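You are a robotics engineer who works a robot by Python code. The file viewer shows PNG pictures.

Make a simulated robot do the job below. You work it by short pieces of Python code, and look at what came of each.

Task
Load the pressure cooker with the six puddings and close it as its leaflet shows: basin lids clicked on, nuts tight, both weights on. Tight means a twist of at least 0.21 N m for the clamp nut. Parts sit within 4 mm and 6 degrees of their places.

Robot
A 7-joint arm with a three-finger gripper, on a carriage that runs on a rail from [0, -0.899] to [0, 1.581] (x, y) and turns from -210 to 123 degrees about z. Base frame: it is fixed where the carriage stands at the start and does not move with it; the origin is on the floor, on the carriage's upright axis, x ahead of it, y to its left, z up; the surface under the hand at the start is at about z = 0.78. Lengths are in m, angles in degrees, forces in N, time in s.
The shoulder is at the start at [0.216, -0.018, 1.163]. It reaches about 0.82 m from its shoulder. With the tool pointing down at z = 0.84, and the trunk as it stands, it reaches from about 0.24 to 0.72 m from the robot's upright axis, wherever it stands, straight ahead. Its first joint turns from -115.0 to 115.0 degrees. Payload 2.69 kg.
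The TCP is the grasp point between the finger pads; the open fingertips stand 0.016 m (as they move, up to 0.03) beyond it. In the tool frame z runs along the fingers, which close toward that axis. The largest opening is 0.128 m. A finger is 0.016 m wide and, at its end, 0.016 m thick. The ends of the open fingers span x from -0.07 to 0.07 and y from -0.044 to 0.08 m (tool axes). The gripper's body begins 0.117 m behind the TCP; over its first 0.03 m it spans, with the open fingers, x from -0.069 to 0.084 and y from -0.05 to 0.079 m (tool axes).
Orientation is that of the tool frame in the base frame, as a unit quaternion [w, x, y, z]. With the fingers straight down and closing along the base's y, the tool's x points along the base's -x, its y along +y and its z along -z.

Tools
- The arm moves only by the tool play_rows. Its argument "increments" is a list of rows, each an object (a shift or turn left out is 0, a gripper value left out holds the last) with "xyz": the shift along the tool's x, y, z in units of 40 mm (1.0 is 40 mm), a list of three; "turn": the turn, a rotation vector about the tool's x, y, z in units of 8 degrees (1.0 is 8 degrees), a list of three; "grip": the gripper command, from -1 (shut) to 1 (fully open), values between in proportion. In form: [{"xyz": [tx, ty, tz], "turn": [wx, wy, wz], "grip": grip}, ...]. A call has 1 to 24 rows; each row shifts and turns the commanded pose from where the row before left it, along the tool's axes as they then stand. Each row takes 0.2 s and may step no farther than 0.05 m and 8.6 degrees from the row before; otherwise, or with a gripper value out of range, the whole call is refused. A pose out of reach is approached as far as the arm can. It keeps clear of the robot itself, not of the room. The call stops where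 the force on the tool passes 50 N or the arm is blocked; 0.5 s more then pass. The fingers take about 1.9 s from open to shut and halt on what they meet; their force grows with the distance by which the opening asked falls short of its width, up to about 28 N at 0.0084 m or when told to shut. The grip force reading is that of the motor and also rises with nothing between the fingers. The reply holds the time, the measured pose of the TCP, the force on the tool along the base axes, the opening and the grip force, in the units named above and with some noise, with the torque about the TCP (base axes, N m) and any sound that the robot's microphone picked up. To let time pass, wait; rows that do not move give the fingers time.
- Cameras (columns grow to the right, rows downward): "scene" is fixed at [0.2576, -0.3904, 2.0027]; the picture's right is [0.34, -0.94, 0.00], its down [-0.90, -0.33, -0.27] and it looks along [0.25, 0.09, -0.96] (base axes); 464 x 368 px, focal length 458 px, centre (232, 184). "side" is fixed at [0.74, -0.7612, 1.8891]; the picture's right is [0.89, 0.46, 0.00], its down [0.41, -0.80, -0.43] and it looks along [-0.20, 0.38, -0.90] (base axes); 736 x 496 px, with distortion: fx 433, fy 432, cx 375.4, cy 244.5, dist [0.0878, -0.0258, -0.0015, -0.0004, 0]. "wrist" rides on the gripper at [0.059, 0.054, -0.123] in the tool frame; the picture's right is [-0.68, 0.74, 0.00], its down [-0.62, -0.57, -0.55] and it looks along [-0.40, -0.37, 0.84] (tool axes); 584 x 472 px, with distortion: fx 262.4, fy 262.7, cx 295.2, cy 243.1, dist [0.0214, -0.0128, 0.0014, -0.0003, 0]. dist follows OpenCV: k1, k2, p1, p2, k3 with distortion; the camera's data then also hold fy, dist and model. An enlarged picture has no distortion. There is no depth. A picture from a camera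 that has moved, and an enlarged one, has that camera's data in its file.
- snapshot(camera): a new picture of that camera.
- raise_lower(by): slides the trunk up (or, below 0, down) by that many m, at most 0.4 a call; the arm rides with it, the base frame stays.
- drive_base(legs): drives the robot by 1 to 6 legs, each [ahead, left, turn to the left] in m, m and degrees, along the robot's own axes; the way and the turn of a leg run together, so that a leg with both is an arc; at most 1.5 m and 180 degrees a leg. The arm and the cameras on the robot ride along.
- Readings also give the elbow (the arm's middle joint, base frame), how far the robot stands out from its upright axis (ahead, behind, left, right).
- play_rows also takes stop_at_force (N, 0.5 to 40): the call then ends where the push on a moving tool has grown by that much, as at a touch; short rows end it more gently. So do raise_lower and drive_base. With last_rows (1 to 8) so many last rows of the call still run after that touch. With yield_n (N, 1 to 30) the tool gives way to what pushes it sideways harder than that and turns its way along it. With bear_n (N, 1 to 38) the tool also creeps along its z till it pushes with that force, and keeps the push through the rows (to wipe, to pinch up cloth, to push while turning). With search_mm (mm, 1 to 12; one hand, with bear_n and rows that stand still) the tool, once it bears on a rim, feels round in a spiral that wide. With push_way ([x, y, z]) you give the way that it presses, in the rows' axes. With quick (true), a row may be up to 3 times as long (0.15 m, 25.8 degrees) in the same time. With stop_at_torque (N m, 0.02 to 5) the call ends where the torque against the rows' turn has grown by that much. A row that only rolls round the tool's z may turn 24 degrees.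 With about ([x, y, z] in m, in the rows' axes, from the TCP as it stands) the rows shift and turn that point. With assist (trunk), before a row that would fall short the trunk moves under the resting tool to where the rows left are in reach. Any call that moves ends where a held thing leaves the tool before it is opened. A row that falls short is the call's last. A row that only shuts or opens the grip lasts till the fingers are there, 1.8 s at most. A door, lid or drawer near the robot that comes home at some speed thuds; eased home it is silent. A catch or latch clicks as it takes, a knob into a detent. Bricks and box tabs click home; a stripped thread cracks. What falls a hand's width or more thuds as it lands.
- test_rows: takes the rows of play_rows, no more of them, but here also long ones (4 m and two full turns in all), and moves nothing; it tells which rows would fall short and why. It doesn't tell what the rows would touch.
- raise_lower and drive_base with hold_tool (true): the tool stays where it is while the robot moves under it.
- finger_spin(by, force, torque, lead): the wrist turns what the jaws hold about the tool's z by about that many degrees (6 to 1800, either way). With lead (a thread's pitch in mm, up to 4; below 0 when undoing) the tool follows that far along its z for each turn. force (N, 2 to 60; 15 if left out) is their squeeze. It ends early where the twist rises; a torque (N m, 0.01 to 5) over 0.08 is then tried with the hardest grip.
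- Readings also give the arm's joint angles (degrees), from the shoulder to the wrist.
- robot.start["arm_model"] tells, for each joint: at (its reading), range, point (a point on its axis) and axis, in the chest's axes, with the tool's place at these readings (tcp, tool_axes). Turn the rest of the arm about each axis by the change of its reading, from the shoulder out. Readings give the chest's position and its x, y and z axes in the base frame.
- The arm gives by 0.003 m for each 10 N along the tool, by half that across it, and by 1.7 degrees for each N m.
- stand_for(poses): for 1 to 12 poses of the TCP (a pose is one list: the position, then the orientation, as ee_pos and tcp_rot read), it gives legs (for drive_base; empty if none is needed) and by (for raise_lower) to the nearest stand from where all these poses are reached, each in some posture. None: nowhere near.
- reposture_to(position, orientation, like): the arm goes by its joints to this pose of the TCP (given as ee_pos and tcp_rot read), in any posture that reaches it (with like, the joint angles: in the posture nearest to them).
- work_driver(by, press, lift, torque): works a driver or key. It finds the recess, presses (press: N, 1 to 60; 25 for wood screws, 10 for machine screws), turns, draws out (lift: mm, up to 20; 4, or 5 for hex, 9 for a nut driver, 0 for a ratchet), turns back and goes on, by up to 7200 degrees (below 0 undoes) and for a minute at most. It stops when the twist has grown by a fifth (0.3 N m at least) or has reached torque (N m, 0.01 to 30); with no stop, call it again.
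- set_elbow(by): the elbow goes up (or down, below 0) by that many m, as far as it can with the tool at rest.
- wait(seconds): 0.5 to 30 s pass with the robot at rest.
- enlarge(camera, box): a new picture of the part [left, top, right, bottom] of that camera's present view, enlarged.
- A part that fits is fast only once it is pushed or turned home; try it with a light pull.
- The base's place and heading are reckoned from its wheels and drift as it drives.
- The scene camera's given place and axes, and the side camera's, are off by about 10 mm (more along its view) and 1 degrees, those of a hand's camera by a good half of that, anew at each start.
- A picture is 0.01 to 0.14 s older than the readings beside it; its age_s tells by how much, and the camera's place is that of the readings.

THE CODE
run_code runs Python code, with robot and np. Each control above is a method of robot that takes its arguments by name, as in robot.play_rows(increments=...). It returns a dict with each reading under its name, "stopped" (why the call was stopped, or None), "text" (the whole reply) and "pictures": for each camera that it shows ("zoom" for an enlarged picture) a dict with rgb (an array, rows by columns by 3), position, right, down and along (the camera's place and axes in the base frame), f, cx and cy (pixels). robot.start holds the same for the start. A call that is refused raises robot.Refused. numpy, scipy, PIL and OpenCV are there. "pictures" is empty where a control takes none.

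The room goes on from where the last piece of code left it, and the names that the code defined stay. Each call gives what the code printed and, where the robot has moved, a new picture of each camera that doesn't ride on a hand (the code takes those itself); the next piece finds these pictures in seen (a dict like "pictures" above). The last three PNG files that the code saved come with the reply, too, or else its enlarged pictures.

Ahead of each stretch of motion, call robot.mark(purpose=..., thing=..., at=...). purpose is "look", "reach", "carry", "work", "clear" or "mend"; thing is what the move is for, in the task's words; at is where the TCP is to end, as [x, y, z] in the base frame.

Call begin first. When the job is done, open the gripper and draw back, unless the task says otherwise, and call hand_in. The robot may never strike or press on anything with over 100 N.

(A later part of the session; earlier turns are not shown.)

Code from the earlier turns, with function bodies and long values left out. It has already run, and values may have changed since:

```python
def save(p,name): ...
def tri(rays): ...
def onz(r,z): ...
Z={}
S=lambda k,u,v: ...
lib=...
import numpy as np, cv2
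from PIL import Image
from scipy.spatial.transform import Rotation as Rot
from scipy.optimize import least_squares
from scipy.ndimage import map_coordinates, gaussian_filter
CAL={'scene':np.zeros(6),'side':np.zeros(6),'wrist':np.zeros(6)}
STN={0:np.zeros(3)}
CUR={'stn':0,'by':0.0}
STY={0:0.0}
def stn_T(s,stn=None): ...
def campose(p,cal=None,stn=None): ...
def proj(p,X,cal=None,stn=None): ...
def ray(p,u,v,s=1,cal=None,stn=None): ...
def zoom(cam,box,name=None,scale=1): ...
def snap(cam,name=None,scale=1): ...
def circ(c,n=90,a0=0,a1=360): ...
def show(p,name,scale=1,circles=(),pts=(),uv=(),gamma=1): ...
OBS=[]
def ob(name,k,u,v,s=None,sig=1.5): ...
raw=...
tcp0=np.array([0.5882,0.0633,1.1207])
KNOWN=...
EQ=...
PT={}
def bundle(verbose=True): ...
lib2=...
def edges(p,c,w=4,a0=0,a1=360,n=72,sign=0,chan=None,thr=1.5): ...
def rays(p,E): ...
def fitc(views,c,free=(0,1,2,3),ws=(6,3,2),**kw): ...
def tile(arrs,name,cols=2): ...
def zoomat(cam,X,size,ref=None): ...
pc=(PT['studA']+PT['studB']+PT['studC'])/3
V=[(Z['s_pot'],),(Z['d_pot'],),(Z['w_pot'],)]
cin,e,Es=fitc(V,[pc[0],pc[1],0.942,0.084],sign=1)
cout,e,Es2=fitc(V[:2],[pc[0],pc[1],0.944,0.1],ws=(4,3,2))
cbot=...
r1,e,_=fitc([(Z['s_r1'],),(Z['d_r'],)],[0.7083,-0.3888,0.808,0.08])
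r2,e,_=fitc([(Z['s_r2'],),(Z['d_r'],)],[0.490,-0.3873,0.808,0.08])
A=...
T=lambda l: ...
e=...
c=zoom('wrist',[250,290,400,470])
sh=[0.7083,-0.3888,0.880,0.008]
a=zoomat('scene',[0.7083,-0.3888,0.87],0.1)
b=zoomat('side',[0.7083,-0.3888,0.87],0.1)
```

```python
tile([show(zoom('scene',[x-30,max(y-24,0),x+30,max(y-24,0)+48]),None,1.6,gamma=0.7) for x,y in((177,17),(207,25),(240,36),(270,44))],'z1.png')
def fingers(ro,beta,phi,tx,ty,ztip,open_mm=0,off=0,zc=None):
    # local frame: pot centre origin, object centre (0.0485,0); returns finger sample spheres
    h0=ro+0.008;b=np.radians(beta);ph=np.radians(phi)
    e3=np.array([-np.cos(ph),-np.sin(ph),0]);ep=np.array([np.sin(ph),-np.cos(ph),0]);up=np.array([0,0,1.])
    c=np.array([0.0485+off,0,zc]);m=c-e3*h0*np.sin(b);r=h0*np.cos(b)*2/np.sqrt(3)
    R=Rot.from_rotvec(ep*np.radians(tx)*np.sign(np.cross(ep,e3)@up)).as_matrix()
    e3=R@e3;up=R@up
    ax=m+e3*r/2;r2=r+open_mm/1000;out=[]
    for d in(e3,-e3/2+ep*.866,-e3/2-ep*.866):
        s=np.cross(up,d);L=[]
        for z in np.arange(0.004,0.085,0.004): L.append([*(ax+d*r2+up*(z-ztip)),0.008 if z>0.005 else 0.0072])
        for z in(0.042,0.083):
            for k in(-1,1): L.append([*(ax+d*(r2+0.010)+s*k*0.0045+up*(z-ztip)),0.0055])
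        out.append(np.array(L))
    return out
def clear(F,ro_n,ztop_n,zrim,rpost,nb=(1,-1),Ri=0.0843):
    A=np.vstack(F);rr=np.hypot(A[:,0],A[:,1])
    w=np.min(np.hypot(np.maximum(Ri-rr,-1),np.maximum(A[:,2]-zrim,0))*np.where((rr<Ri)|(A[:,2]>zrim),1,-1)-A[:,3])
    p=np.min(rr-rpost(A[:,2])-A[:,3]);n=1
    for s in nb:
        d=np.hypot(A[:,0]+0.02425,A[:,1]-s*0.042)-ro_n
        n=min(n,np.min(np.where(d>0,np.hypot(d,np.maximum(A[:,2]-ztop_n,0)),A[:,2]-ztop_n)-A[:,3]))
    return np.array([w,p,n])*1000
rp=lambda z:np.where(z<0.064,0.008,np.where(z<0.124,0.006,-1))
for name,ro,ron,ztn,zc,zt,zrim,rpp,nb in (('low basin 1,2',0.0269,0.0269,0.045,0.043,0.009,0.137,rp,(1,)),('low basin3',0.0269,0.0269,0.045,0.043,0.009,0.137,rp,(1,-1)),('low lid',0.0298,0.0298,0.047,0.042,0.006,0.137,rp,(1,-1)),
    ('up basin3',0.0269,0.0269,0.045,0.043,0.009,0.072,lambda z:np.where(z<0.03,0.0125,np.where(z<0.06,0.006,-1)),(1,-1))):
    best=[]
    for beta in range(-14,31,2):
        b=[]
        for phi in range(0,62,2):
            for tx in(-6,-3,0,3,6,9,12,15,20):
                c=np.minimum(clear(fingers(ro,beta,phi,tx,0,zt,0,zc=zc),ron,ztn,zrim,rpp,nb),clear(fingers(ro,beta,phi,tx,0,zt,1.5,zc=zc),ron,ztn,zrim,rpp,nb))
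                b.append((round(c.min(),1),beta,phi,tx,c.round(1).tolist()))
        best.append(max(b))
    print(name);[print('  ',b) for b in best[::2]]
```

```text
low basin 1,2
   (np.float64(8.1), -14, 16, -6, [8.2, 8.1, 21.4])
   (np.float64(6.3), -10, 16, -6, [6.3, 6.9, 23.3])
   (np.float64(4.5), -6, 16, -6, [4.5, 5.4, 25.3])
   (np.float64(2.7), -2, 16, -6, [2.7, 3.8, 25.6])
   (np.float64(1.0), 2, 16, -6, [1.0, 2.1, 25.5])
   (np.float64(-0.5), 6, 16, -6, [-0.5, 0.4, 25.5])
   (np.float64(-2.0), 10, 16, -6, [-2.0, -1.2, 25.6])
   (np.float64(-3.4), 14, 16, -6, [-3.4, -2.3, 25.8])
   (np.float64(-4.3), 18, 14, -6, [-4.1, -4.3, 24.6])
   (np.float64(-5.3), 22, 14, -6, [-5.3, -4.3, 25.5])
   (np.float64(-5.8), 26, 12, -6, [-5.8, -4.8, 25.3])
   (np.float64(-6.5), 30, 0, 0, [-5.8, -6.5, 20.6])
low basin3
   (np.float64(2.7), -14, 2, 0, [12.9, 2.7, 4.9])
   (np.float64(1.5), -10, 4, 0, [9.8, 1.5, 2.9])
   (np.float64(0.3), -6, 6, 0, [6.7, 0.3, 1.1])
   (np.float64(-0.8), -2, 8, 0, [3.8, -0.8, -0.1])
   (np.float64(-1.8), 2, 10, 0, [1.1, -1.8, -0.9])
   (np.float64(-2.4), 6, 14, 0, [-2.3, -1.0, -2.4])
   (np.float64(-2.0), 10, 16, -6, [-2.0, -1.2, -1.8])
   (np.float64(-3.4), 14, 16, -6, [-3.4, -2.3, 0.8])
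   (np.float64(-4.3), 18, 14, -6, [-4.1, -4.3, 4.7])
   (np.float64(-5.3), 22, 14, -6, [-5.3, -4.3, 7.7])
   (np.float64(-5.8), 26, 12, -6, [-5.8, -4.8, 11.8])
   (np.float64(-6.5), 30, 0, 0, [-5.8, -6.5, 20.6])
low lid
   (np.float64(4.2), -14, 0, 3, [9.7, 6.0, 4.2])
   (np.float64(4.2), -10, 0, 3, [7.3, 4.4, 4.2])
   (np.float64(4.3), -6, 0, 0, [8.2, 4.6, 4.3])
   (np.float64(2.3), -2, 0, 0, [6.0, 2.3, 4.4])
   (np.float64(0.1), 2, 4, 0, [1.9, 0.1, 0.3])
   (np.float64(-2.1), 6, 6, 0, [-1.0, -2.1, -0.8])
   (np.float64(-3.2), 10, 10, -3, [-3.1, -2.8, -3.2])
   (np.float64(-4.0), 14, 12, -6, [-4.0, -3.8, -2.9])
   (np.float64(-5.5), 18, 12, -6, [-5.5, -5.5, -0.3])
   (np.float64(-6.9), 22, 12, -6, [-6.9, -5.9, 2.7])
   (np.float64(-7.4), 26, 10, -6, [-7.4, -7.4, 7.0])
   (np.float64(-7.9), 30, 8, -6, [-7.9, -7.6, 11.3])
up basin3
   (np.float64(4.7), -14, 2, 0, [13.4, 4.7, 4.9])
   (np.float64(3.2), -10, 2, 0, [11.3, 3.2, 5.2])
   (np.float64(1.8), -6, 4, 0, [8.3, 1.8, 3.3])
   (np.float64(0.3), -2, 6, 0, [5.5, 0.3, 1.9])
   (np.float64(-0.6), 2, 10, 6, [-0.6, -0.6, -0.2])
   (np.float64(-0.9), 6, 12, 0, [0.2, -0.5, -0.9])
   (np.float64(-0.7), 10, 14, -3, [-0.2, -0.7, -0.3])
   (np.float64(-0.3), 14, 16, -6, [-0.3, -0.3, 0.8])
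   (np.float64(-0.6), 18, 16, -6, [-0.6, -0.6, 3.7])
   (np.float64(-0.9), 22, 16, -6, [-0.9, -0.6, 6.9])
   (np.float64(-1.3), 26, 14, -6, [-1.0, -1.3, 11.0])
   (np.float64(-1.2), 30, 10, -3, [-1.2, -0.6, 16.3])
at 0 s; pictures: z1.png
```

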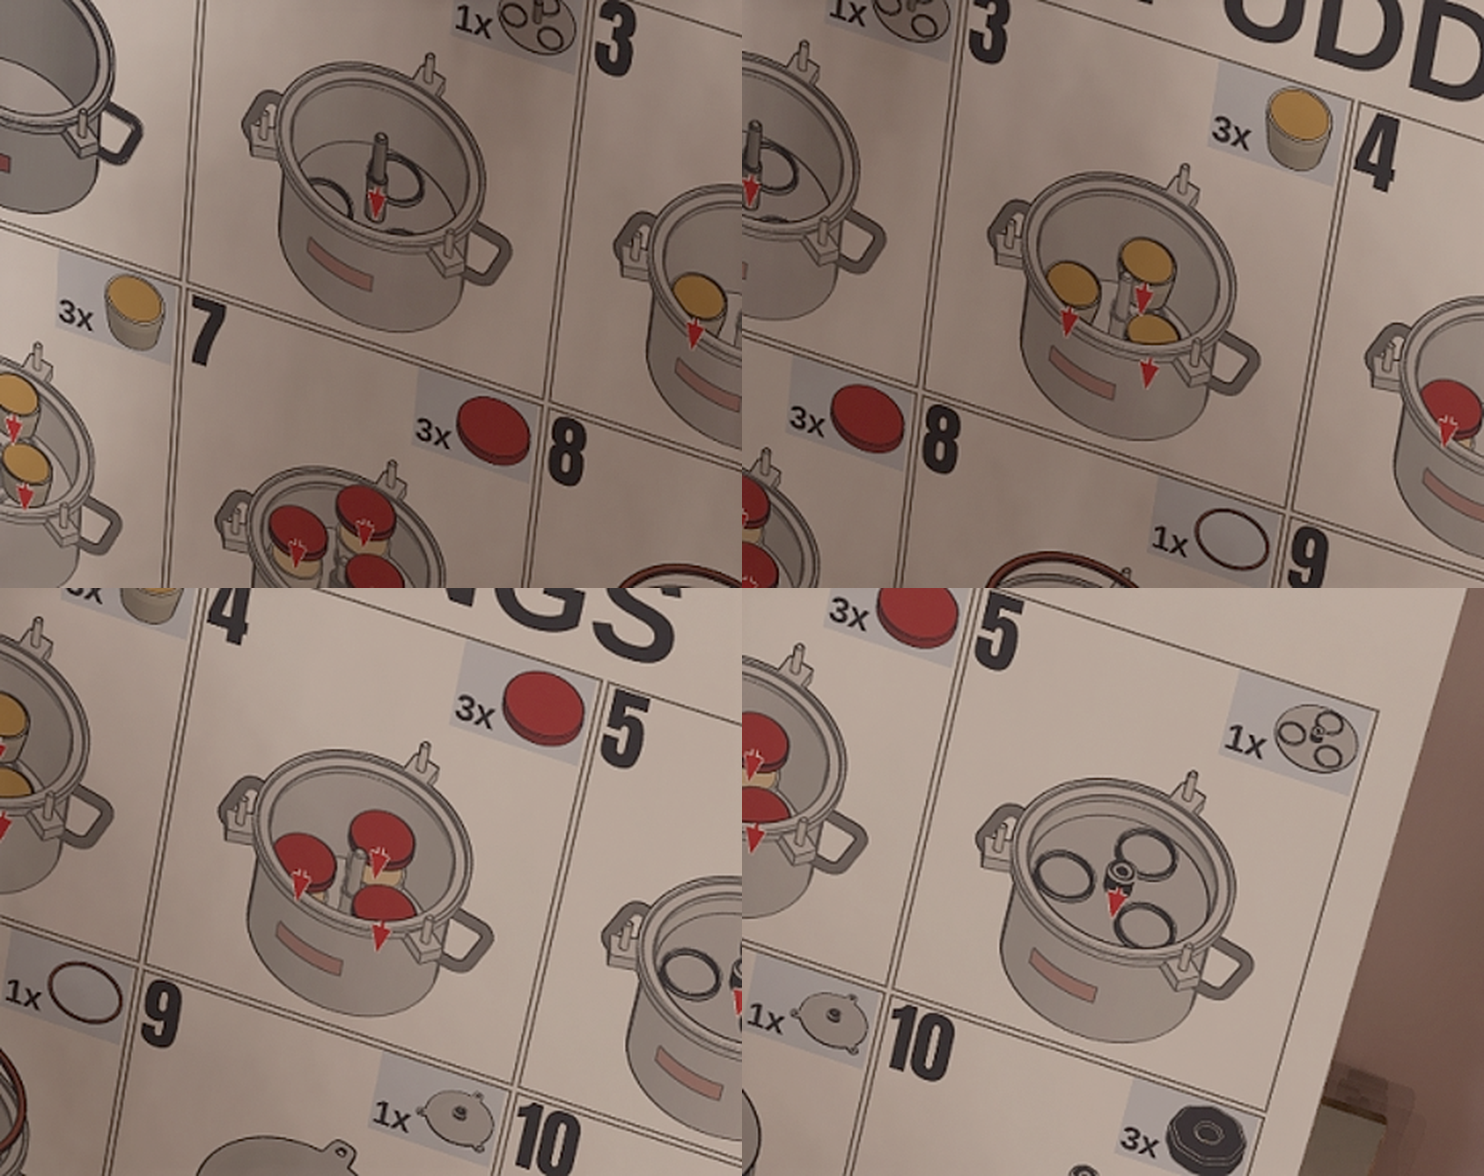

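```python
lib3=r'''
from scipy.spatial.transform import Slerp
R0=Rot.from_quat([0,1,0,0])
def Rz(d): return Rot.from_euler('z',d,degrees=True)
def yawR(psi): return Rz(psi)*R0
def q2R(q): return Rot.from_quat([q[1],q[2],q[3],q[0]])
def R2q(R): q=R.as_quat();return [float(q[3]),*map(float,q[:3])]
def w2g(w): return float(np.clip(w/0.064-1,-1,1))
ST={'r':robot.start,'g':1.0}
def toW(p,R):
    Rs,ts=stn_T(CUR['stn']);return Rs@np.array(p)+ts,Rot.from_matrix(Rs)*R
def toB(p):
    Rs,ts=stn_T(CUR['stn']);return Rs.T@(np.array(p)-ts)
def meas(): r=ST['r'];return toW(r['ee_pos'],q2R(r['tcp_rot']))
def resync(): ST['cmd']=(np.array(ST['r']['ee_pos']),q2R(ST['r']['tcp_rot']))
def cmd(): return toW(*ST['cmd'])
def psi_of(R): v=R.apply([0,1,0]);return np.degrees(np.arctan2(v[1],v[0]))-90
def mark(purpose,thing,at): robot.mark(purpose=purpose,thing=thing,at=[round(float(x),4) for x in toB(at)])
def rep(r,tag=''):
    ST['r']=r;p,R=meas();z=R.apply([0,0,1])
    extra=[l for l in r['text'].split('\n') if not l.startswith(('t:','ee_pos','tcp_rot','ft_','grip_w','gripper_f','joint ang','elbow','trunk','robot x','stands out','chest'))]
    print(f"{tag} t={r['t']} p={p.round(4)} psi={psi_of(R):.1f} z={z.round(3)} F={r['ft_force']} T={r['ft_torque']} w={r['grip_width']} gf={r['gripper_force']} J={np.round(r['joint angles']).astype(int)}",'STOP:'+str(r['stopped']) if r['stopped'] else '',' | '.join(extra))
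    return r
def rows_from(poses,grips):
    p,R=cmd();rows=[]
    for (p2,R2),g in zip(poses,grips):
        row={'xyz':[float(x) for x in R.inv().apply(p2-p)/0.04],'turn':[float(x) for x in np.degrees((R.inv()*R2).as_rotvec())/8]}
        if g is not None: row['grip']=float(g)
        rows.append(row);p,R=p2,R2
    return rows
def plan(wps,v=0.2,wv=38,blend=0.04,vend=0.03,acc=0.45):
    # wps: dicts p,R,(w opening),(v speed of the leg),(b blend at this point). returns poses, grips at 0.2 s
    p,R=cmd();P=[p];Rs=[R];G=[ST['g']];V=[];B=[0]
    for w in wps:
        P.append(np.array(w.get('p',P[-1]),float));Rs.append(w.get('R',Rs[-1]));G.append(w2g(w['w']) if 'w' in w else G[-1]);V.append(w.get('v',v));B.append(w.get('b',blend))
    n=len(wps);L=[max(np.linalg.norm(P[i+1]-P[i]),1e-6) for i in range(n)]
    us=np.linspace(0,n,400*n+1);pos=np.array([np.interp(us,np.arange(n+1),np.array(P)[:,k]) for k in range(3)]).T
    for i in range(1,n):
        b=min(B[i],L[i-1]*0.5,L[i]*0.5)
        if b<1e-4: continue
        u0=i-b/L[i-1];u1=i+b/L[i];a=P[i]+(P[i-1]-P[i])*b/L[i-1];c=P[i]+(P[i+1]-P[i])*b/L[i]
        m=(us>u0)&(us<u1);t=np.interp(us[m],[u0,i,u1],[0,.5,1])[:,None];pos[m]=(1-t)**2*a+2*t*(1-t)*P[i]+t*t*c
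    sl=Slerp(np.arange(n+1),Rot.concatenate(Rs));rr=sl(us)
    ds=np.linalg.norm(np.diff(pos,axis=0),axis=1);da=np.degrees((rr[:-1].inv()*rr[1:]).magnitude())
    seg=np.minimum(us[:-1].astype(int),n-1);de=np.maximum(np.maximum(ds,da*0.002),1e-7)
    vm=de/np.maximum(np.maximum(ds/np.array(V)[seg],da/wv),de/0.24)
    vv=vm.copy();cur=0.05
    for i in range(len(vv)): cur=min(vv[i],np.sqrt(cur**2+2*acc*de[i]));vv[i]=cur
    cur=vend
    for i in range(len(vv)-1,-1,-1): cur=min(vv[i],np.sqrt(cur**2+2*acc*0.6*de[i]));vv[i]=cur
    t=np.r_[0,np.cumsum(de/vv)];N=max(1,int(np.ceil(t[-1]/0.2)));uk=np.interp(np.arange(1,N+1)*t[-1]/N,t,us);uk[-1]=n
    poses=[(np.array([np.interp(u,us,pos[:,k]) for k in range(3)]),sl(u)) for u in uk]
    gs=np.interp(uk,np.arange(n+1),G);grips=[];last=ST['g']
    for k,g in enumerate(gs):
        tgt=G[min(int(np.ceil(uk[k]-1e-9)),n)]
        if abs(tgt-last)>1e-6: grips.append(tgt);last=tgt
        else: grips.append(None)
    return poses,grips
def play(poses,grips,tag='',**kw):
    for i in range(0,len(poses),24):
        ps,gs=poses[i:i+24],grips[i:i+24];r=robot.play_rows(increments=rows_from(ps,gs),**kw);ST['r']=r
        for g in gs:
            if g is not None: ST['g']=g
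        Rs,ts=stn_T(CUR['stn']);ST['cmd']=(toB(ps[-1][0]),Rot.from_matrix(Rs.T)*ps[-1][1])
        if r['stopped'] or any(k in kw for k in('bear_n','yield_n')): resync()
        if r['stopped']: break
    rep(r,tag);e=meas()[0]-poses[-1][0]
    if not r['stopped'] and np.linalg.norm(e)>0.0008: print('   off',(e*1000).round(1))
    return r
def go(wps,tag='',test=False,kw={},**pk):
    poses,grips=plan(wps,**pk)
    if test:
        rows=rows_from(poses,[None]*len(poses))
        if len(rows)>24:
            idx=np.unique(np.linspace(0,len(poses)-1,24).round().astype(int));rows=rows_from([poses[i] for i in idx],[None]*len(idx))
        print(len(poses),'rows;',robot.test_rows(increments=rows)['text']);return
    return play(poses,grips,tag,**kw)
def grip(w,tag='grip'):
    r=robot.play_rows(increments=[{'grip':w2g(w)}]);ST['g']=w2g(w);return rep(r,tag)
'''
open('lib3.py','w').write(lib3);exec(lib3);resync()
print([snap('wrist')['position'] for i in range(3)])
mark('reach','lower rack',[0.588,-0.397,1.12])
r=robot.drive_base(legs=[[0,-0.46,0]])
STN[1]=np.zeros(3);STY[1]=-0.46;CUR['stn']=1
rep(r);resync();print(r['text'])
Z['w1']=snap('wrist');show(Z['w1'],'z1.png',2,pts=[PT[n] for n in PT])
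```

```text
[array([0.5291, 0.1191, 1.2442]), array([0.5291, 0.1191, 1.2442]), array([0.5291, 0.1191, 1.2442])]
 t=3.1 p=[ 0.5886 -0.391   1.1211] psi=0.3 z=[-0.002 -0.    -1.   ] F=[0.0, -0.2, 0.3] T=[0.0, 0.0, 0.0] w=0.1278 gf=0.2 J=[  7 -19  24  82 -26  88 -13]  
t: 3.1
ee_pos: [0.5886, -0.391, 1.1211]
tcp_rot: [-0.001, -0.003, 1.0, 0.0]
ft_force: [0.0, -0.2, 0.3]
ft_torque: [0.0, 0.0, 0.0]
grip_width: 0.1278
gripper_force: 0.2
joint angles: [6.7, -19.2, 23.7, 82.4, -25.7, 87.9, -13.3]
elbow: [0.3584, -0.4422, 1.4327]
trunk travel left (down, up): [-0.8, 0.19]
robot x, y, heading: [0.0012, -0.4557, 0.2]
stands out: [0.669, 0.219, 2.25, 0.651]
chest position: [0.0011, -0.4588, 1.1823]
chest axes: [[1.0, 0.0057, 0.0], [-0.0057, 1.0, 0.0004], [0.0, -0.0004, 1.0]]
at 3 s; pictures: scene, side, z1.png
```

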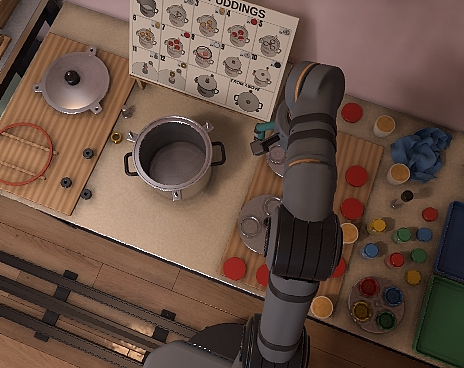

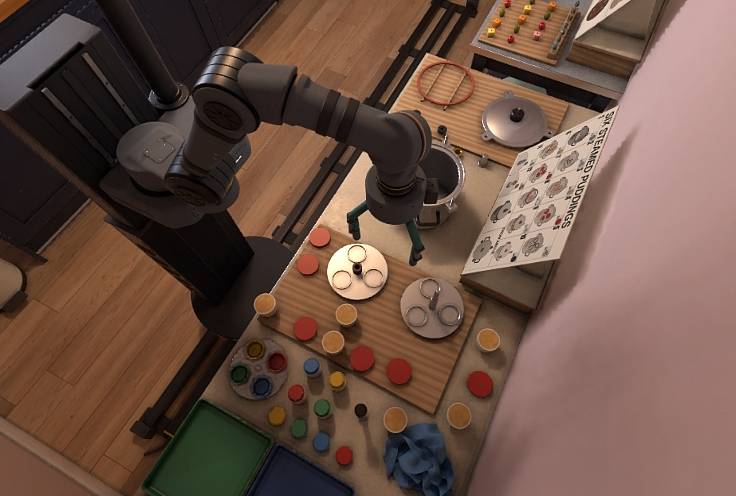

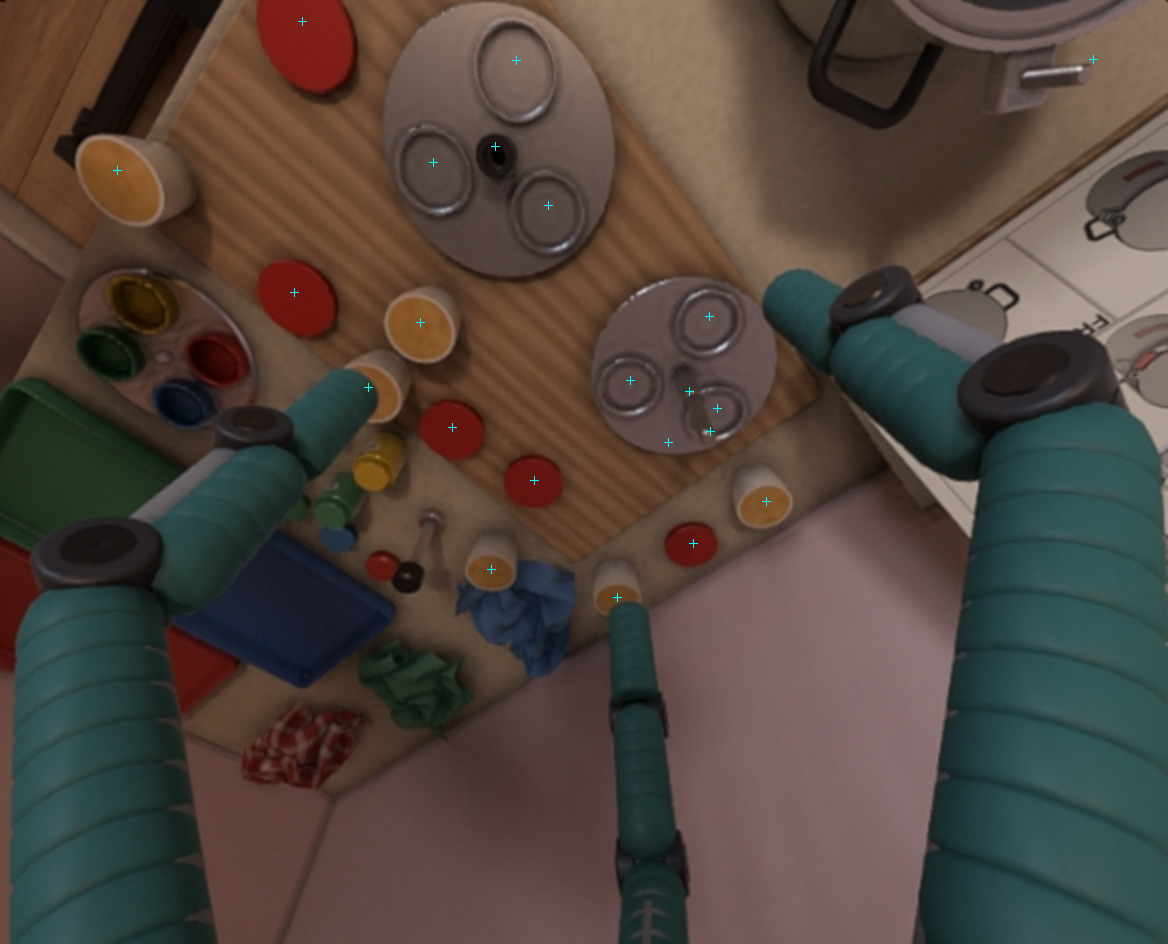

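```python
FE={}
for b in '123456':
    FE['b'+b]=dict(r=0.0243,kw=dict(chan=[-0.3,0,1],sign=1));FE['l'+b]=dict(r=0.0298,kw=dict(chan=[1,-1.3,0],sign=-1))
FE['rk1']=dict(r=0.0813,kw={});FE['rk2']=dict(r=0.0813,kw={})
PT['rk1']=r1[:3].copy();PT['rk2']=r2[:3].copy()
def autoobs(n,k,ws=(5,3,2),sig=0.35,init=None,**kw):
    p=Z[k];c=[*(PT[n] if init is None else init),FE[n]['r']]
    c,e,E=fitc([(p,)],c,free=(0,1),ws=ws[:1],**FE[n]['kw'],**kw)
    c,e,E=fitc([(p,)],c,free=(0,1,3),ws=ws[1:],**FE[n]['kw'],**kw)
    q=proj(p,c[:3])[0]
    OBS[:]=[o for o in OBS if not(o[0]==n and o[1]==k)]
    OBS.append((n,k,q[0],q[1],sig));return c,e,len(E[0])
OBS[:]=[o for o in OBS if o[0] not in FE]
for n,ks in {'b1':['s_b1'],'b2':['s_b1'],'b3':['s_b1'],'b4':['s_b2'],'b5':['s_b2'],'b6':['s_b2'],'l1':['s_b1'],'l2':['s_b1'],'l3':['s_b2'],'l4':['s_b2'],'l5':['s_b2'],'l6':['s_b2'],'rk1':['s_r1'],'rk2':['s_r2']}.items():
    for k in ks+['d_b']:
        c,e,m=autoobs(n,k,ws=(3,2,2));print(n,k,c.round(4),round(e,2),m)
w1pix={'b1':(764,507),'b3':(491,571),'b4':(419,327),'b6':(118,179),'l1':(691,545),'l2':(533,482),'l3':(452,430),'l4':(297,298),'rk1':(686,366),'rk2':(499,150)}
A=[]
for n,(u,v) in w1pix.items():
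    X=onz(ray(Z['w1'],u,v,2),PT[n][2]);k='w1_'+n;Z[k]=zoomat('wrist',X,FE[n]['r']*4,Z['w1'])
    c,e,m=autoobs(n,k,ws=(14,5,3),init=X,sig=0.8);print(n,k,c.round(4),round(e,2),m);A.append(show(Z[k],None,0.6,[c]))
Z['w1_s']=zoom('wrist',[480,0,580,80]);A.append(show(Z['w1_s'],None,0.6))
tile(A,'z1.png',4)
Z['w1_p']=zoomat('wrist',PT['post'],0.06,Z['w1']);Z['w1_h']=zoomat('wrist',PT['hub'],0.06,Z['w1'])
tile([show(Z[k],None,1,gamma=0.7) for k in('w1_s','w1_p','w1_h')],'z2.png',3)
```

```text
b1 s_b1 [ 0.8633 -0.409   0.8308  0.0242] 0.06 72
b1 d_b [ 0.8641 -0.4091  0.8308  0.0242] 0.03 72
b2 s_b1 [ 0.8636 -0.6003  0.8308  0.0242] 0.04 72
b2 d_b [ 0.8647 -0.6007  0.8308  0.0243] 0.04 72
b3 s_b1 [ 0.7403 -0.6737  0.8308  0.0242] 0.04 72
b3 d_b [ 0.741  -0.6743  0.8308  0.0243] 0.03 72
b4 s_b2 [ 0.5276 -0.5132  0.8427  0.0242] 0.04 72
b4 d_b [ 0.5275 -0.5137  0.8427  0.0242] 0.03 72
b5 s_b2 [ 0.532  -0.5876  0.8427  0.0242] 0.04 72
b5 d_b [ 0.5319 -0.5882  0.8427  0.0242] 0.03 72
b6 s_b2 [ 0.3326 -0.5811  0.8427  0.0242] 0.04 72
b6 d_b [ 0.332  -0.5817  0.8427  0.0242] 0.05 72
l1 s_b1 [ 0.8852 -0.5067  0.7952  0.0299] 0.07 58
l1 d_b [ 0.8865 -0.5072  0.7952  0.0298] 0.1 72
l2 s_b1 [ 0.7003 -0.5707  0.8085  0.03  ] 0.13 52
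l2 d_b [ 0.7018 -0.572   0.8085  0.0298] 0.1 72
l3 s_b2 [ 0.6075 -0.5847  0.8086  0.0298] 0.1 58
l3 d_b [ 0.6085 -0.5861  0.8086  0.0298] 0.09 72
l4 s_b2 [ 0.445  -0.5832  0.8086  0.03  ] 0.17 70
l4 d_b [ 0.446  -0.5848  0.8086  0.0301] 0.09 72
l5 s_b2 [ 0.3612 -0.4303  0.8086  0.0298] 0.08 72
l5 d_b [ 0.3619 -0.4317  0.8086  0.0305] 0.16 72
l6 s_b2 [ 0.3482 -0.344   0.8086  0.0298] 0.06 72
l6 d_b [ 0.3489 -0.3453  0.8086  0.0307] 0.13 72
rk1 s_r1 [ 0.7083 -0.3893  0.8073  0.0812] 0.13 72
rk1 d_b [ 0.7083 -0.3886  0.8073  0.0812] 0.15 72
rk2 s_r2 [ 0.4897 -0.3873  0.8071  0.0812] 0.09 72
rk2 d_b [ 0.4895 -0.3871  0.8071  0.0812] 0.14 72
b1 w1_b1 [ 0.8685 -0.4133  0.8308  0.0243] 0.02 72
b3 w1_b3 [ 0.7455 -0.6787  0.8308  0.0242] 0.01 72
b4 w1_b4 [ 0.532  -0.5182  0.8427  0.0243] 0.01 72
b6 w1_b6 [ 0.337  -0.5864  0.8427  0.0242] 0.01 72
l1 w1_l1 [ 0.8911 -0.5112  0.7952  0.0299] 0.06 65
l2 w1_l2 [ 0.7056 -0.575   0.8085  0.0298] 0.03 66
l3 w1_l3 [ 0.6125 -0.5892  0.8086  0.0297] 0.04 71
l4 w1_l4 [ 0.4505 -0.588   0.8086  0.0297] 0.04 72
rk1 w1_rk1 [ 0.713  -0.3937  0.8073  0.0816] 0.17 70
rk2 w1_rk2 [ 0.4941 -0.392   0.8071  0.0812] 0.11 70
at 3 s; pictures: z1.png, z2.png
```

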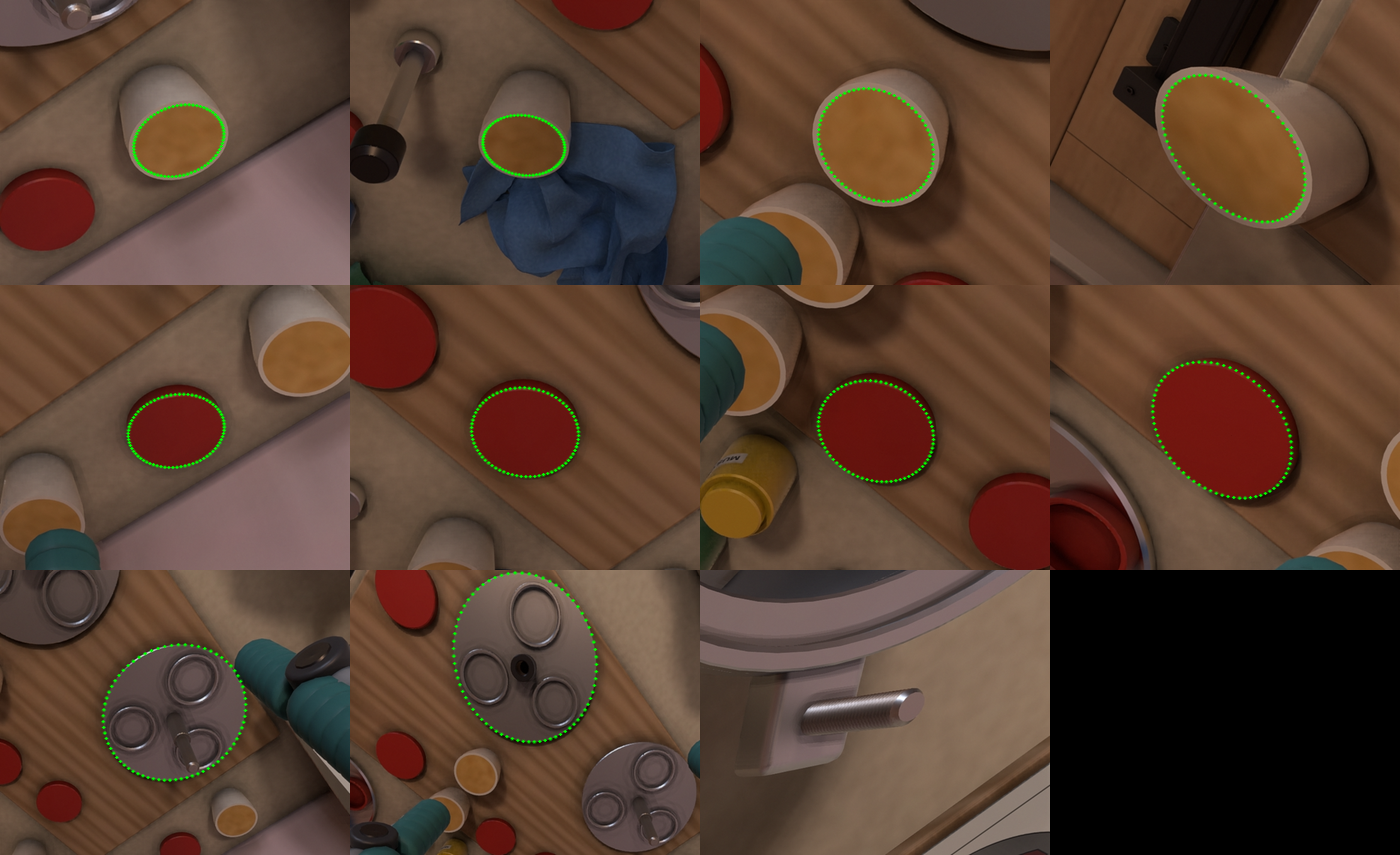

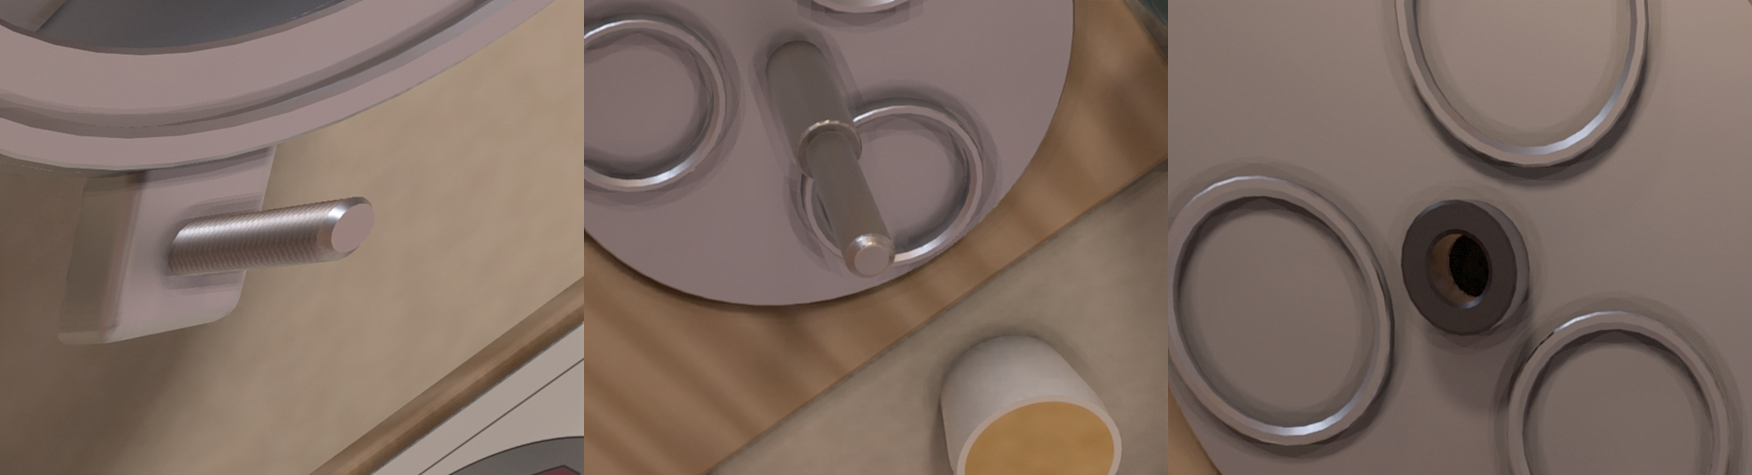

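```python
ob('studB','w1_s',352,229,s=1,sig=1.5);ob('post','w1_p',871-584,259,s=1,sig=1.5);ob('hub','w1_h',1459-1168,267,s=1,sig=1.5)
lib4=r'''
NUI={}
def gkey(p): return (p.get('stn',0),)+tuple(np.round(p['position'],4))
def campose(p,cal=None,stn=None,nui=None):
    c=(cal or CAL)[p['cam']]
    if '_R' not in p:
        R=np.array([p['right'],p['down'],p['along']]).T;U,_,Vt=np.linalg.svd(R);p['_R']=U@Vt
    R=p['_R'];o=np.array(p['position'])+R@c[:3]; R=R@Rot.from_rotvec(c[3:]).as_matrix()
    if p['cam']=='wrist':
        Rs,ts=stn_T(p.get('stn',0),stn); o=Rs@o+ts; R=Rs@R
        d=NUI.get(gkey(p))
        if d is not None:
            Q=Rot.from_rotvec(d[3:]).as_matrix();t=o+R@np.array([0,-0.0026,0.146]);o=t+Q@(o-t)+d[:3];R=Q@R
    return o,R
def bundle(verbose=True):
    cnt={}
    for o in OBS: cnt[o[0]]=cnt.get(o[0],0)+1
    use=[o for o in OBS if cnt[o[0]]>1 or o[0] in KNOWN]
    names=sorted({o[0] for o in use}); cams=['scene','side','wrist']; stns=[s for s in STN if s!=0]
    for n in names:
        if n not in PT: PT[n]=KNOWN[n][0].copy() if n in KNOWN else tri([ray(Z[k],u,v) for m,k,u,v,s in use if m==n])[0]
    gs=sorted({gkey(Z[o[1]]) for o in use if Z[o[1]]['cam']=='wrist'})
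    x0=np.concatenate([CAL[c] for c in cams]+[STN[s] for s in stns]+[NUI.get(g,np.zeros(6)) for g in gs]+[PT[n] for n in names])
    byk={}
    for o in use: byk.setdefault(o[1],[]).append(o)
    def unpack(x):
        cal={c:x[6*i:6*i+6] for i,c in enumerate(cams)};stn={0:np.zeros(3)}
        for i,s in enumerate(stns): stn[s]=x[18+3*i:21+3*i]
        b=18+3*len(stns)
        for i,g in enumerate(gs): NUI[g]=x[b+6*i:b+6*i+6].copy()
        b+=6*len(gs)
        return cal,stn,{n:x[b+3*i:b+3*i+3] for i,n in enumerate(names)}
    def res(x):
        cal,stn,P=unpack(x);r=[]
        for k,l in byk.items():
            q=proj(Z[k],np.array([P[o[0]] for o in l]),cal,stn)
            r.append(((q-np.array([o[2:4] for o in l]))/np.array([o[4] for o in l])[:,None]).ravel())
        for c in cams:
            f=0.55 if c=='wrist' else 1
            r.append(cal[c]/(f*np.array([.007,.007,.012,.012,.012,.012])))
        for s in stns: r.append(stn[s]/np.array([0.003,0.006,0.006]))
        for g in gs: r.append(NUI[g]/np.array([.0003]*3+[.0015]*3))
        for n,(X,s) in KNOWN.items():
            if n in P: r.append((P[n]-X)/s)
        for g in EQ:
            z=np.array([P[n][2] for n in g if n in P])
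            if len(z)>1: r.append((z-z.mean())/0.0003)
        return np.concatenate(r)
    s=least_squares(res,x0,loss='soft_l1',x_scale=0.001,max_nfev=15)
    cal,stn,P=unpack(s.x);CAL.update(cal);STN.update(stn);PT.update(P)
    sd=np.sqrt(np.diag(np.linalg.inv(s.jac.T@s.jac)))
    if verbose:
        print('cost',round(s.cost,1),len(s.fun))
        for i,c in enumerate(cams): print(c,(cal[c][:3]*1000).round(1),np.degrees(cal[c][3:]).round(2),'sd',(sd[6*i:6*i+3]*1000).round(1),np.degrees(sd[6*i+3:6*i+6]).round(2))
        for t in stns: print('stn',t,(stn[t][:2]*1000).round(1),np.degrees(stn[t][2]).round(2))
        for g in gs: print(' nui',(NUI[g][:3]*1000).round(1),np.degrees(NUI[g][3:]).round(2))
        for o in use:
            e=proj(Z[o[1]],P[o[0]])[0]-o[2:4]
            if np.linalg.norm(e)>3*o[4]: print('big',o[0],o[1],e.round(1))
def wview(key,names,sig=0.8,ws=(10,5,3),out='z1.png',size=4):
    Z[key]=snap('wrist');A=[show(Z[key],None,0.6,pts=[PT[n] for n in PT if n[0]!='f'])]
    for n in names:
        q=proj(Z[key],PT[n])[0]
        if not(15<q[0]<570 and 15<q[1]<457): continue
        k=key+'_'+n;Z[k]=zoomat('wrist',PT[n],FE[n]['r']*size,Z[key])
        try:
            c,e,m=autoobs(n,k,ws=ws,sig=sig)
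            ok=e<0.25 and m>40 and abs(c[3]-FE[n]['r'])<0.0007
        except Exception as ex: ok=False;c=np.array([*PT[n],0.01]);e=9;m=0
        if not ok: OBS[:]=[o for o in OBS if not(o[0]==n and o[1]==k)]
        print(n,((c[:2]-PT[n][:2])*1000).round(1),c[3].round(4),round(e,2),m,'' if ok else 'DROPPED');A.append(show(Z[k],None,0.6,[c]))
    if out: tile(A,out,4)
'''
open('lib4.py','w').write(lib4);exec(lib4)
EQ.append(['rk1','rk2'])
import time;t0=time.time();bundle();print(time.time()-t0)
for n in ('post','rk1','studA','studB','studC','b4'): print(n,PT[n].round(4))
tgt=np.array([*PT['post'][:2],0.99])
mark('reach','lower rack',[*PT['post'][:2],0.93])
go([dict(p=tgt+[-0.01,0,0.03],R=yawR(-27),w=0.04),dict(p=tgt,R=yawR(-30))])
wview('w2',['rk1','rk2','b1','b2','b3','b4','b5','l1','l2','l3','l4'],ws=(14,5,3))
```

```text
cost 17.7 255
scene [ -0.    3.7 -16.3] [ 0.09 -0.89 -0.14] sd [3.6 3.3 7.9] [0.13 0.13 0.25]
side [ 3.7 -8.5  4.8] [ 0.21 -0.26  0.39] sd [4.3 4.  8.2] [0.14 0.15 0.24]
wrist [-1.3  2.2 -5.4] [-0.42  0.17  0.1 ] sd [1.9 2.2 2.1] [0.15 0.19 0.23]
stn 1 [-3.5  3.8] 0.01
 nui [ 0. -0.  0.] [-0.01 -0.03  0.02]
 nui [-0.  0.  0.] [ 0.02  0.03 -0.02]
6.868528842926025
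post [ 0.7084 -0.3889  0.9282]
rk1 [ 0.7083 -0.3892  0.8086]
studA [0.5572 0.0089 0.9696]
studB [ 0.6482 -0.1626  0.9695]
studC [ 0.4539 -0.1553  0.9696]
b4 [ 0.5279 -0.5135  0.8433]
 t=5.1 p=[ 0.708  -0.3886  0.9891] psi=-30.0 z=[ 0.002 -0.001 -1.   ] F=[0.3, -0.5, -0.8] T=[0.02, -0.02, -0.01] w=0.0402 gf=0.0 J=[  0  -7  59  48 -26  87  12]  joints allow a turn about the tool's z of: [170.0, -180.0]
   off [-0.3  0.3 -0.9]
rk1 [0.4 2.3] 0.0808 0.24 67 
rk2 [3.  2.8] 0.0806 0.11 55 DROPPED
b1 [-0.2  2.4] 0.0241 0.01 72 
b2 [-0.4  3.8] 0.024 0.02 72 
b3 [0.6 4.2] 0.0241 0.02 72 
b4 [2.3 3.3] 0.024 0.01 72 
b5 [2.3 4. ] 0.024 0.01 72 
l1 [0.  3.1] 0.0295 0.04 27 DROPPED
l2 [0.9 3.5] 0.0297 0.07 45 
l3 [1.7 3.3] 0.0297 0.06 42 
l4 [2.6 3.3] 0.0297 0.1 72
at 5 s; pictures: scene, side, z1.png
```

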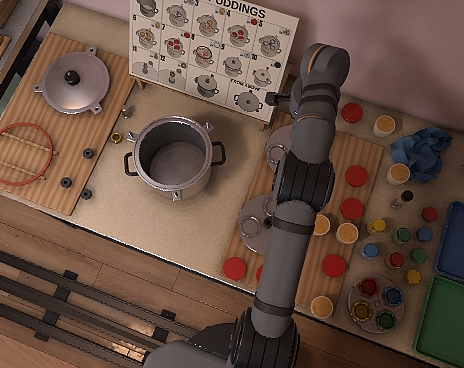

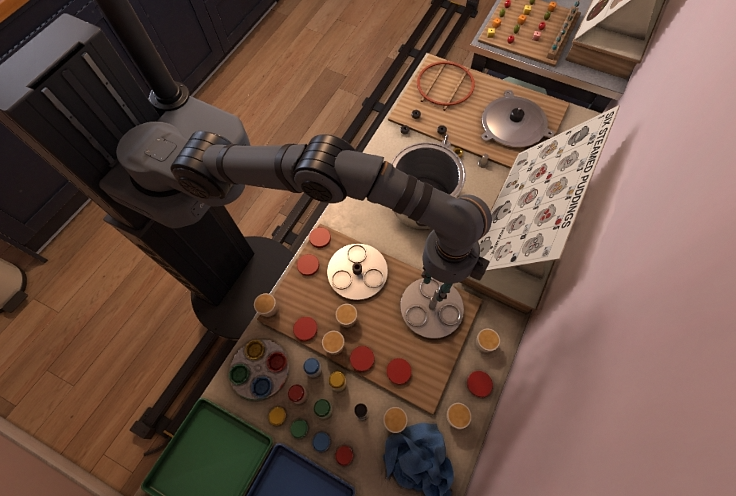

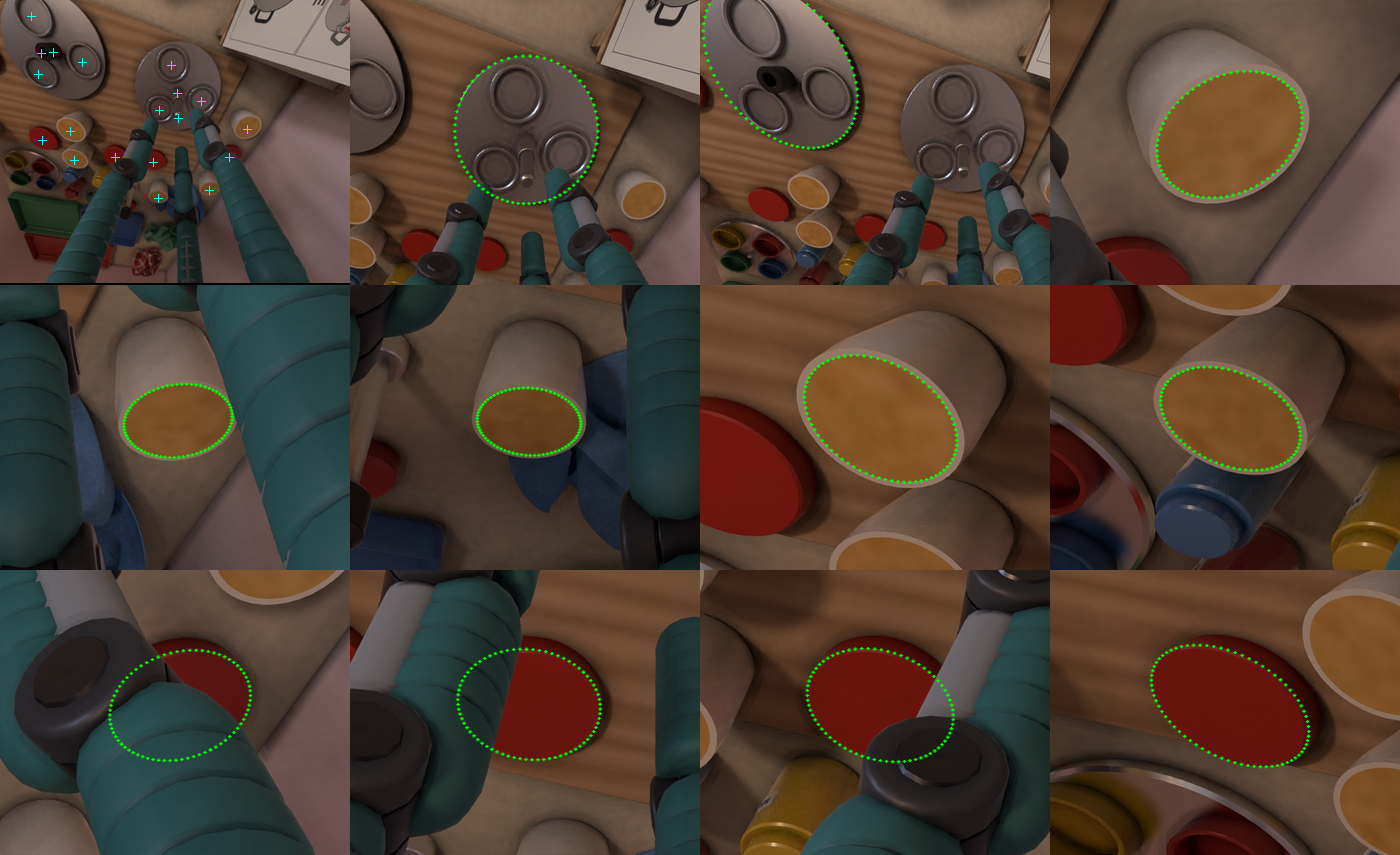

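```python
bundle()
for n in ('post','rk1','studA','studB','studC','b4'): print(n,PT[n].round(4))
Z['w2_p']=zoom('wrist',[230,150,370,300]);p,R=meas()
show(Z['w2_p'],'z1.png',2,pts=[PT['post'],p+[0,0,-0.03]],gamma=0.7);print(p)
```

```text
cost 24.7 279
scene [  0.5   3.8 -16.8] [ 0.1  -0.91 -0.13] sd [3.1 2.9 6. ] [0.12 0.12 0.24]
side [ 3.6 -7.9  4.2] [ 0.23 -0.24  0.38] sd [3.8 3.4 5.9] [0.13 0.15 0.22]
wrist [-1.   3.1 -5.7] [-0.4   0.18  0.08] sd [1.6 2.  1.9] [0.13 0.17 0.21]
stn 1 [-4.2  3.9] -0.06
 nui [-0.1  0.  -0. ] [0.01 0.   0.01]
 nui [ 0.1  0.3 -0.4] [ 0.11 -0.01  0.02]
 nui [-0.1 -0.2  1. ] [-0.09  0.04 -0.02]
post [ 0.7086 -0.3891  0.9284]
rk1 [ 0.7086 -0.3893  0.8084]
studA [0.5575 0.0087 0.9699]
studB [ 0.6485 -0.1627  0.9699]
studC [ 0.4542 -0.1555  0.97  ]
b4 [ 0.5282 -0.5137  0.8427]
[ 0.70741164 -0.38943841  0.9891    ]
at 5 s; pictures: z1.png
```

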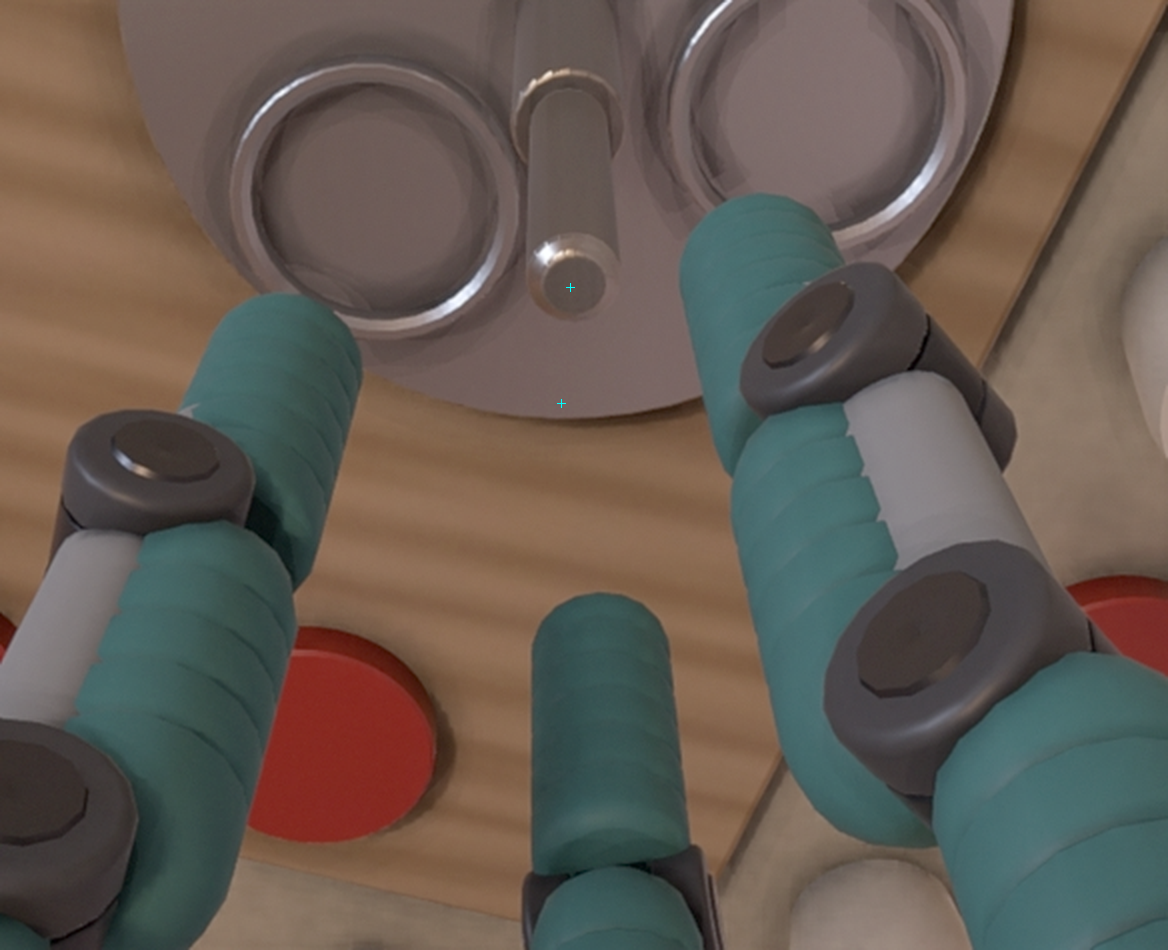

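```python
ob('post','w2_p',573,283,s=2,sig=2)
g=np.array([*PT['post'][:2],0.922])
mark('reach','lower rack',g)
go([dict(p=g,R=yawR(-30),w=0.024)],v=0.12)
grip(0.0)
Z['w3']=snap('wrist');Z['w3_r']=zoomat('wrist',PT['rk1'],0.22,Z['w3'])
c,e,E=fitc([(Z['w3_r'],)],[*PT['rk1'],0.0812],free=(0,1,3),ws=(8,4,3));print(c.round(4),e,meas()[0].round(4))
show(Z['w3_r'],'z1.png',1.5,[c],gamma=0.7)
Z['w3_p']=zoom('wrist',[230,170,370,320]);show(Z['w3_p'],'z2.png',1.5,pts=[PT['post']],gamma=0.7)
```

```text
t=6.4 p=[ 0.7076 -0.3904  0.9209] psi=-30.1 z=[ 0.002 -0.001 -1.   ] F=[-0.1, 0.0, -0.9] T=[0.02, -0.01, 0.02] w=0.0242 gf=0.0 J=[  0  -7  65  52 -21  75  16]  joints allow a turn about the tool's z of: [170.0, -190.0]
   off [-1.  -1.3 -1.1]
grip t=7.1 p=[ 0.7076 -0.3904  0.9209] psi=-30.1 z=[ 0.002 -0.001 -1.   ] F=[0.2, 0.0, -0.6] T=[-0.01, 0.01, 0.02] w=0.0025 gf=17.2 J=[  0  -7  65  52 -21  75  16]  mean force: [-0.1, -0.03, 0.14] | joints allow a turn about the tool's z of: [170.0, -190.0]
[ 0.7086 -0.3873  0.8084  0.0815] 0.5730039293583289 [ 0.7076 -0.3904  0.9209]
at 7 s; pictures: scene, side, z1.png, z2.png
```

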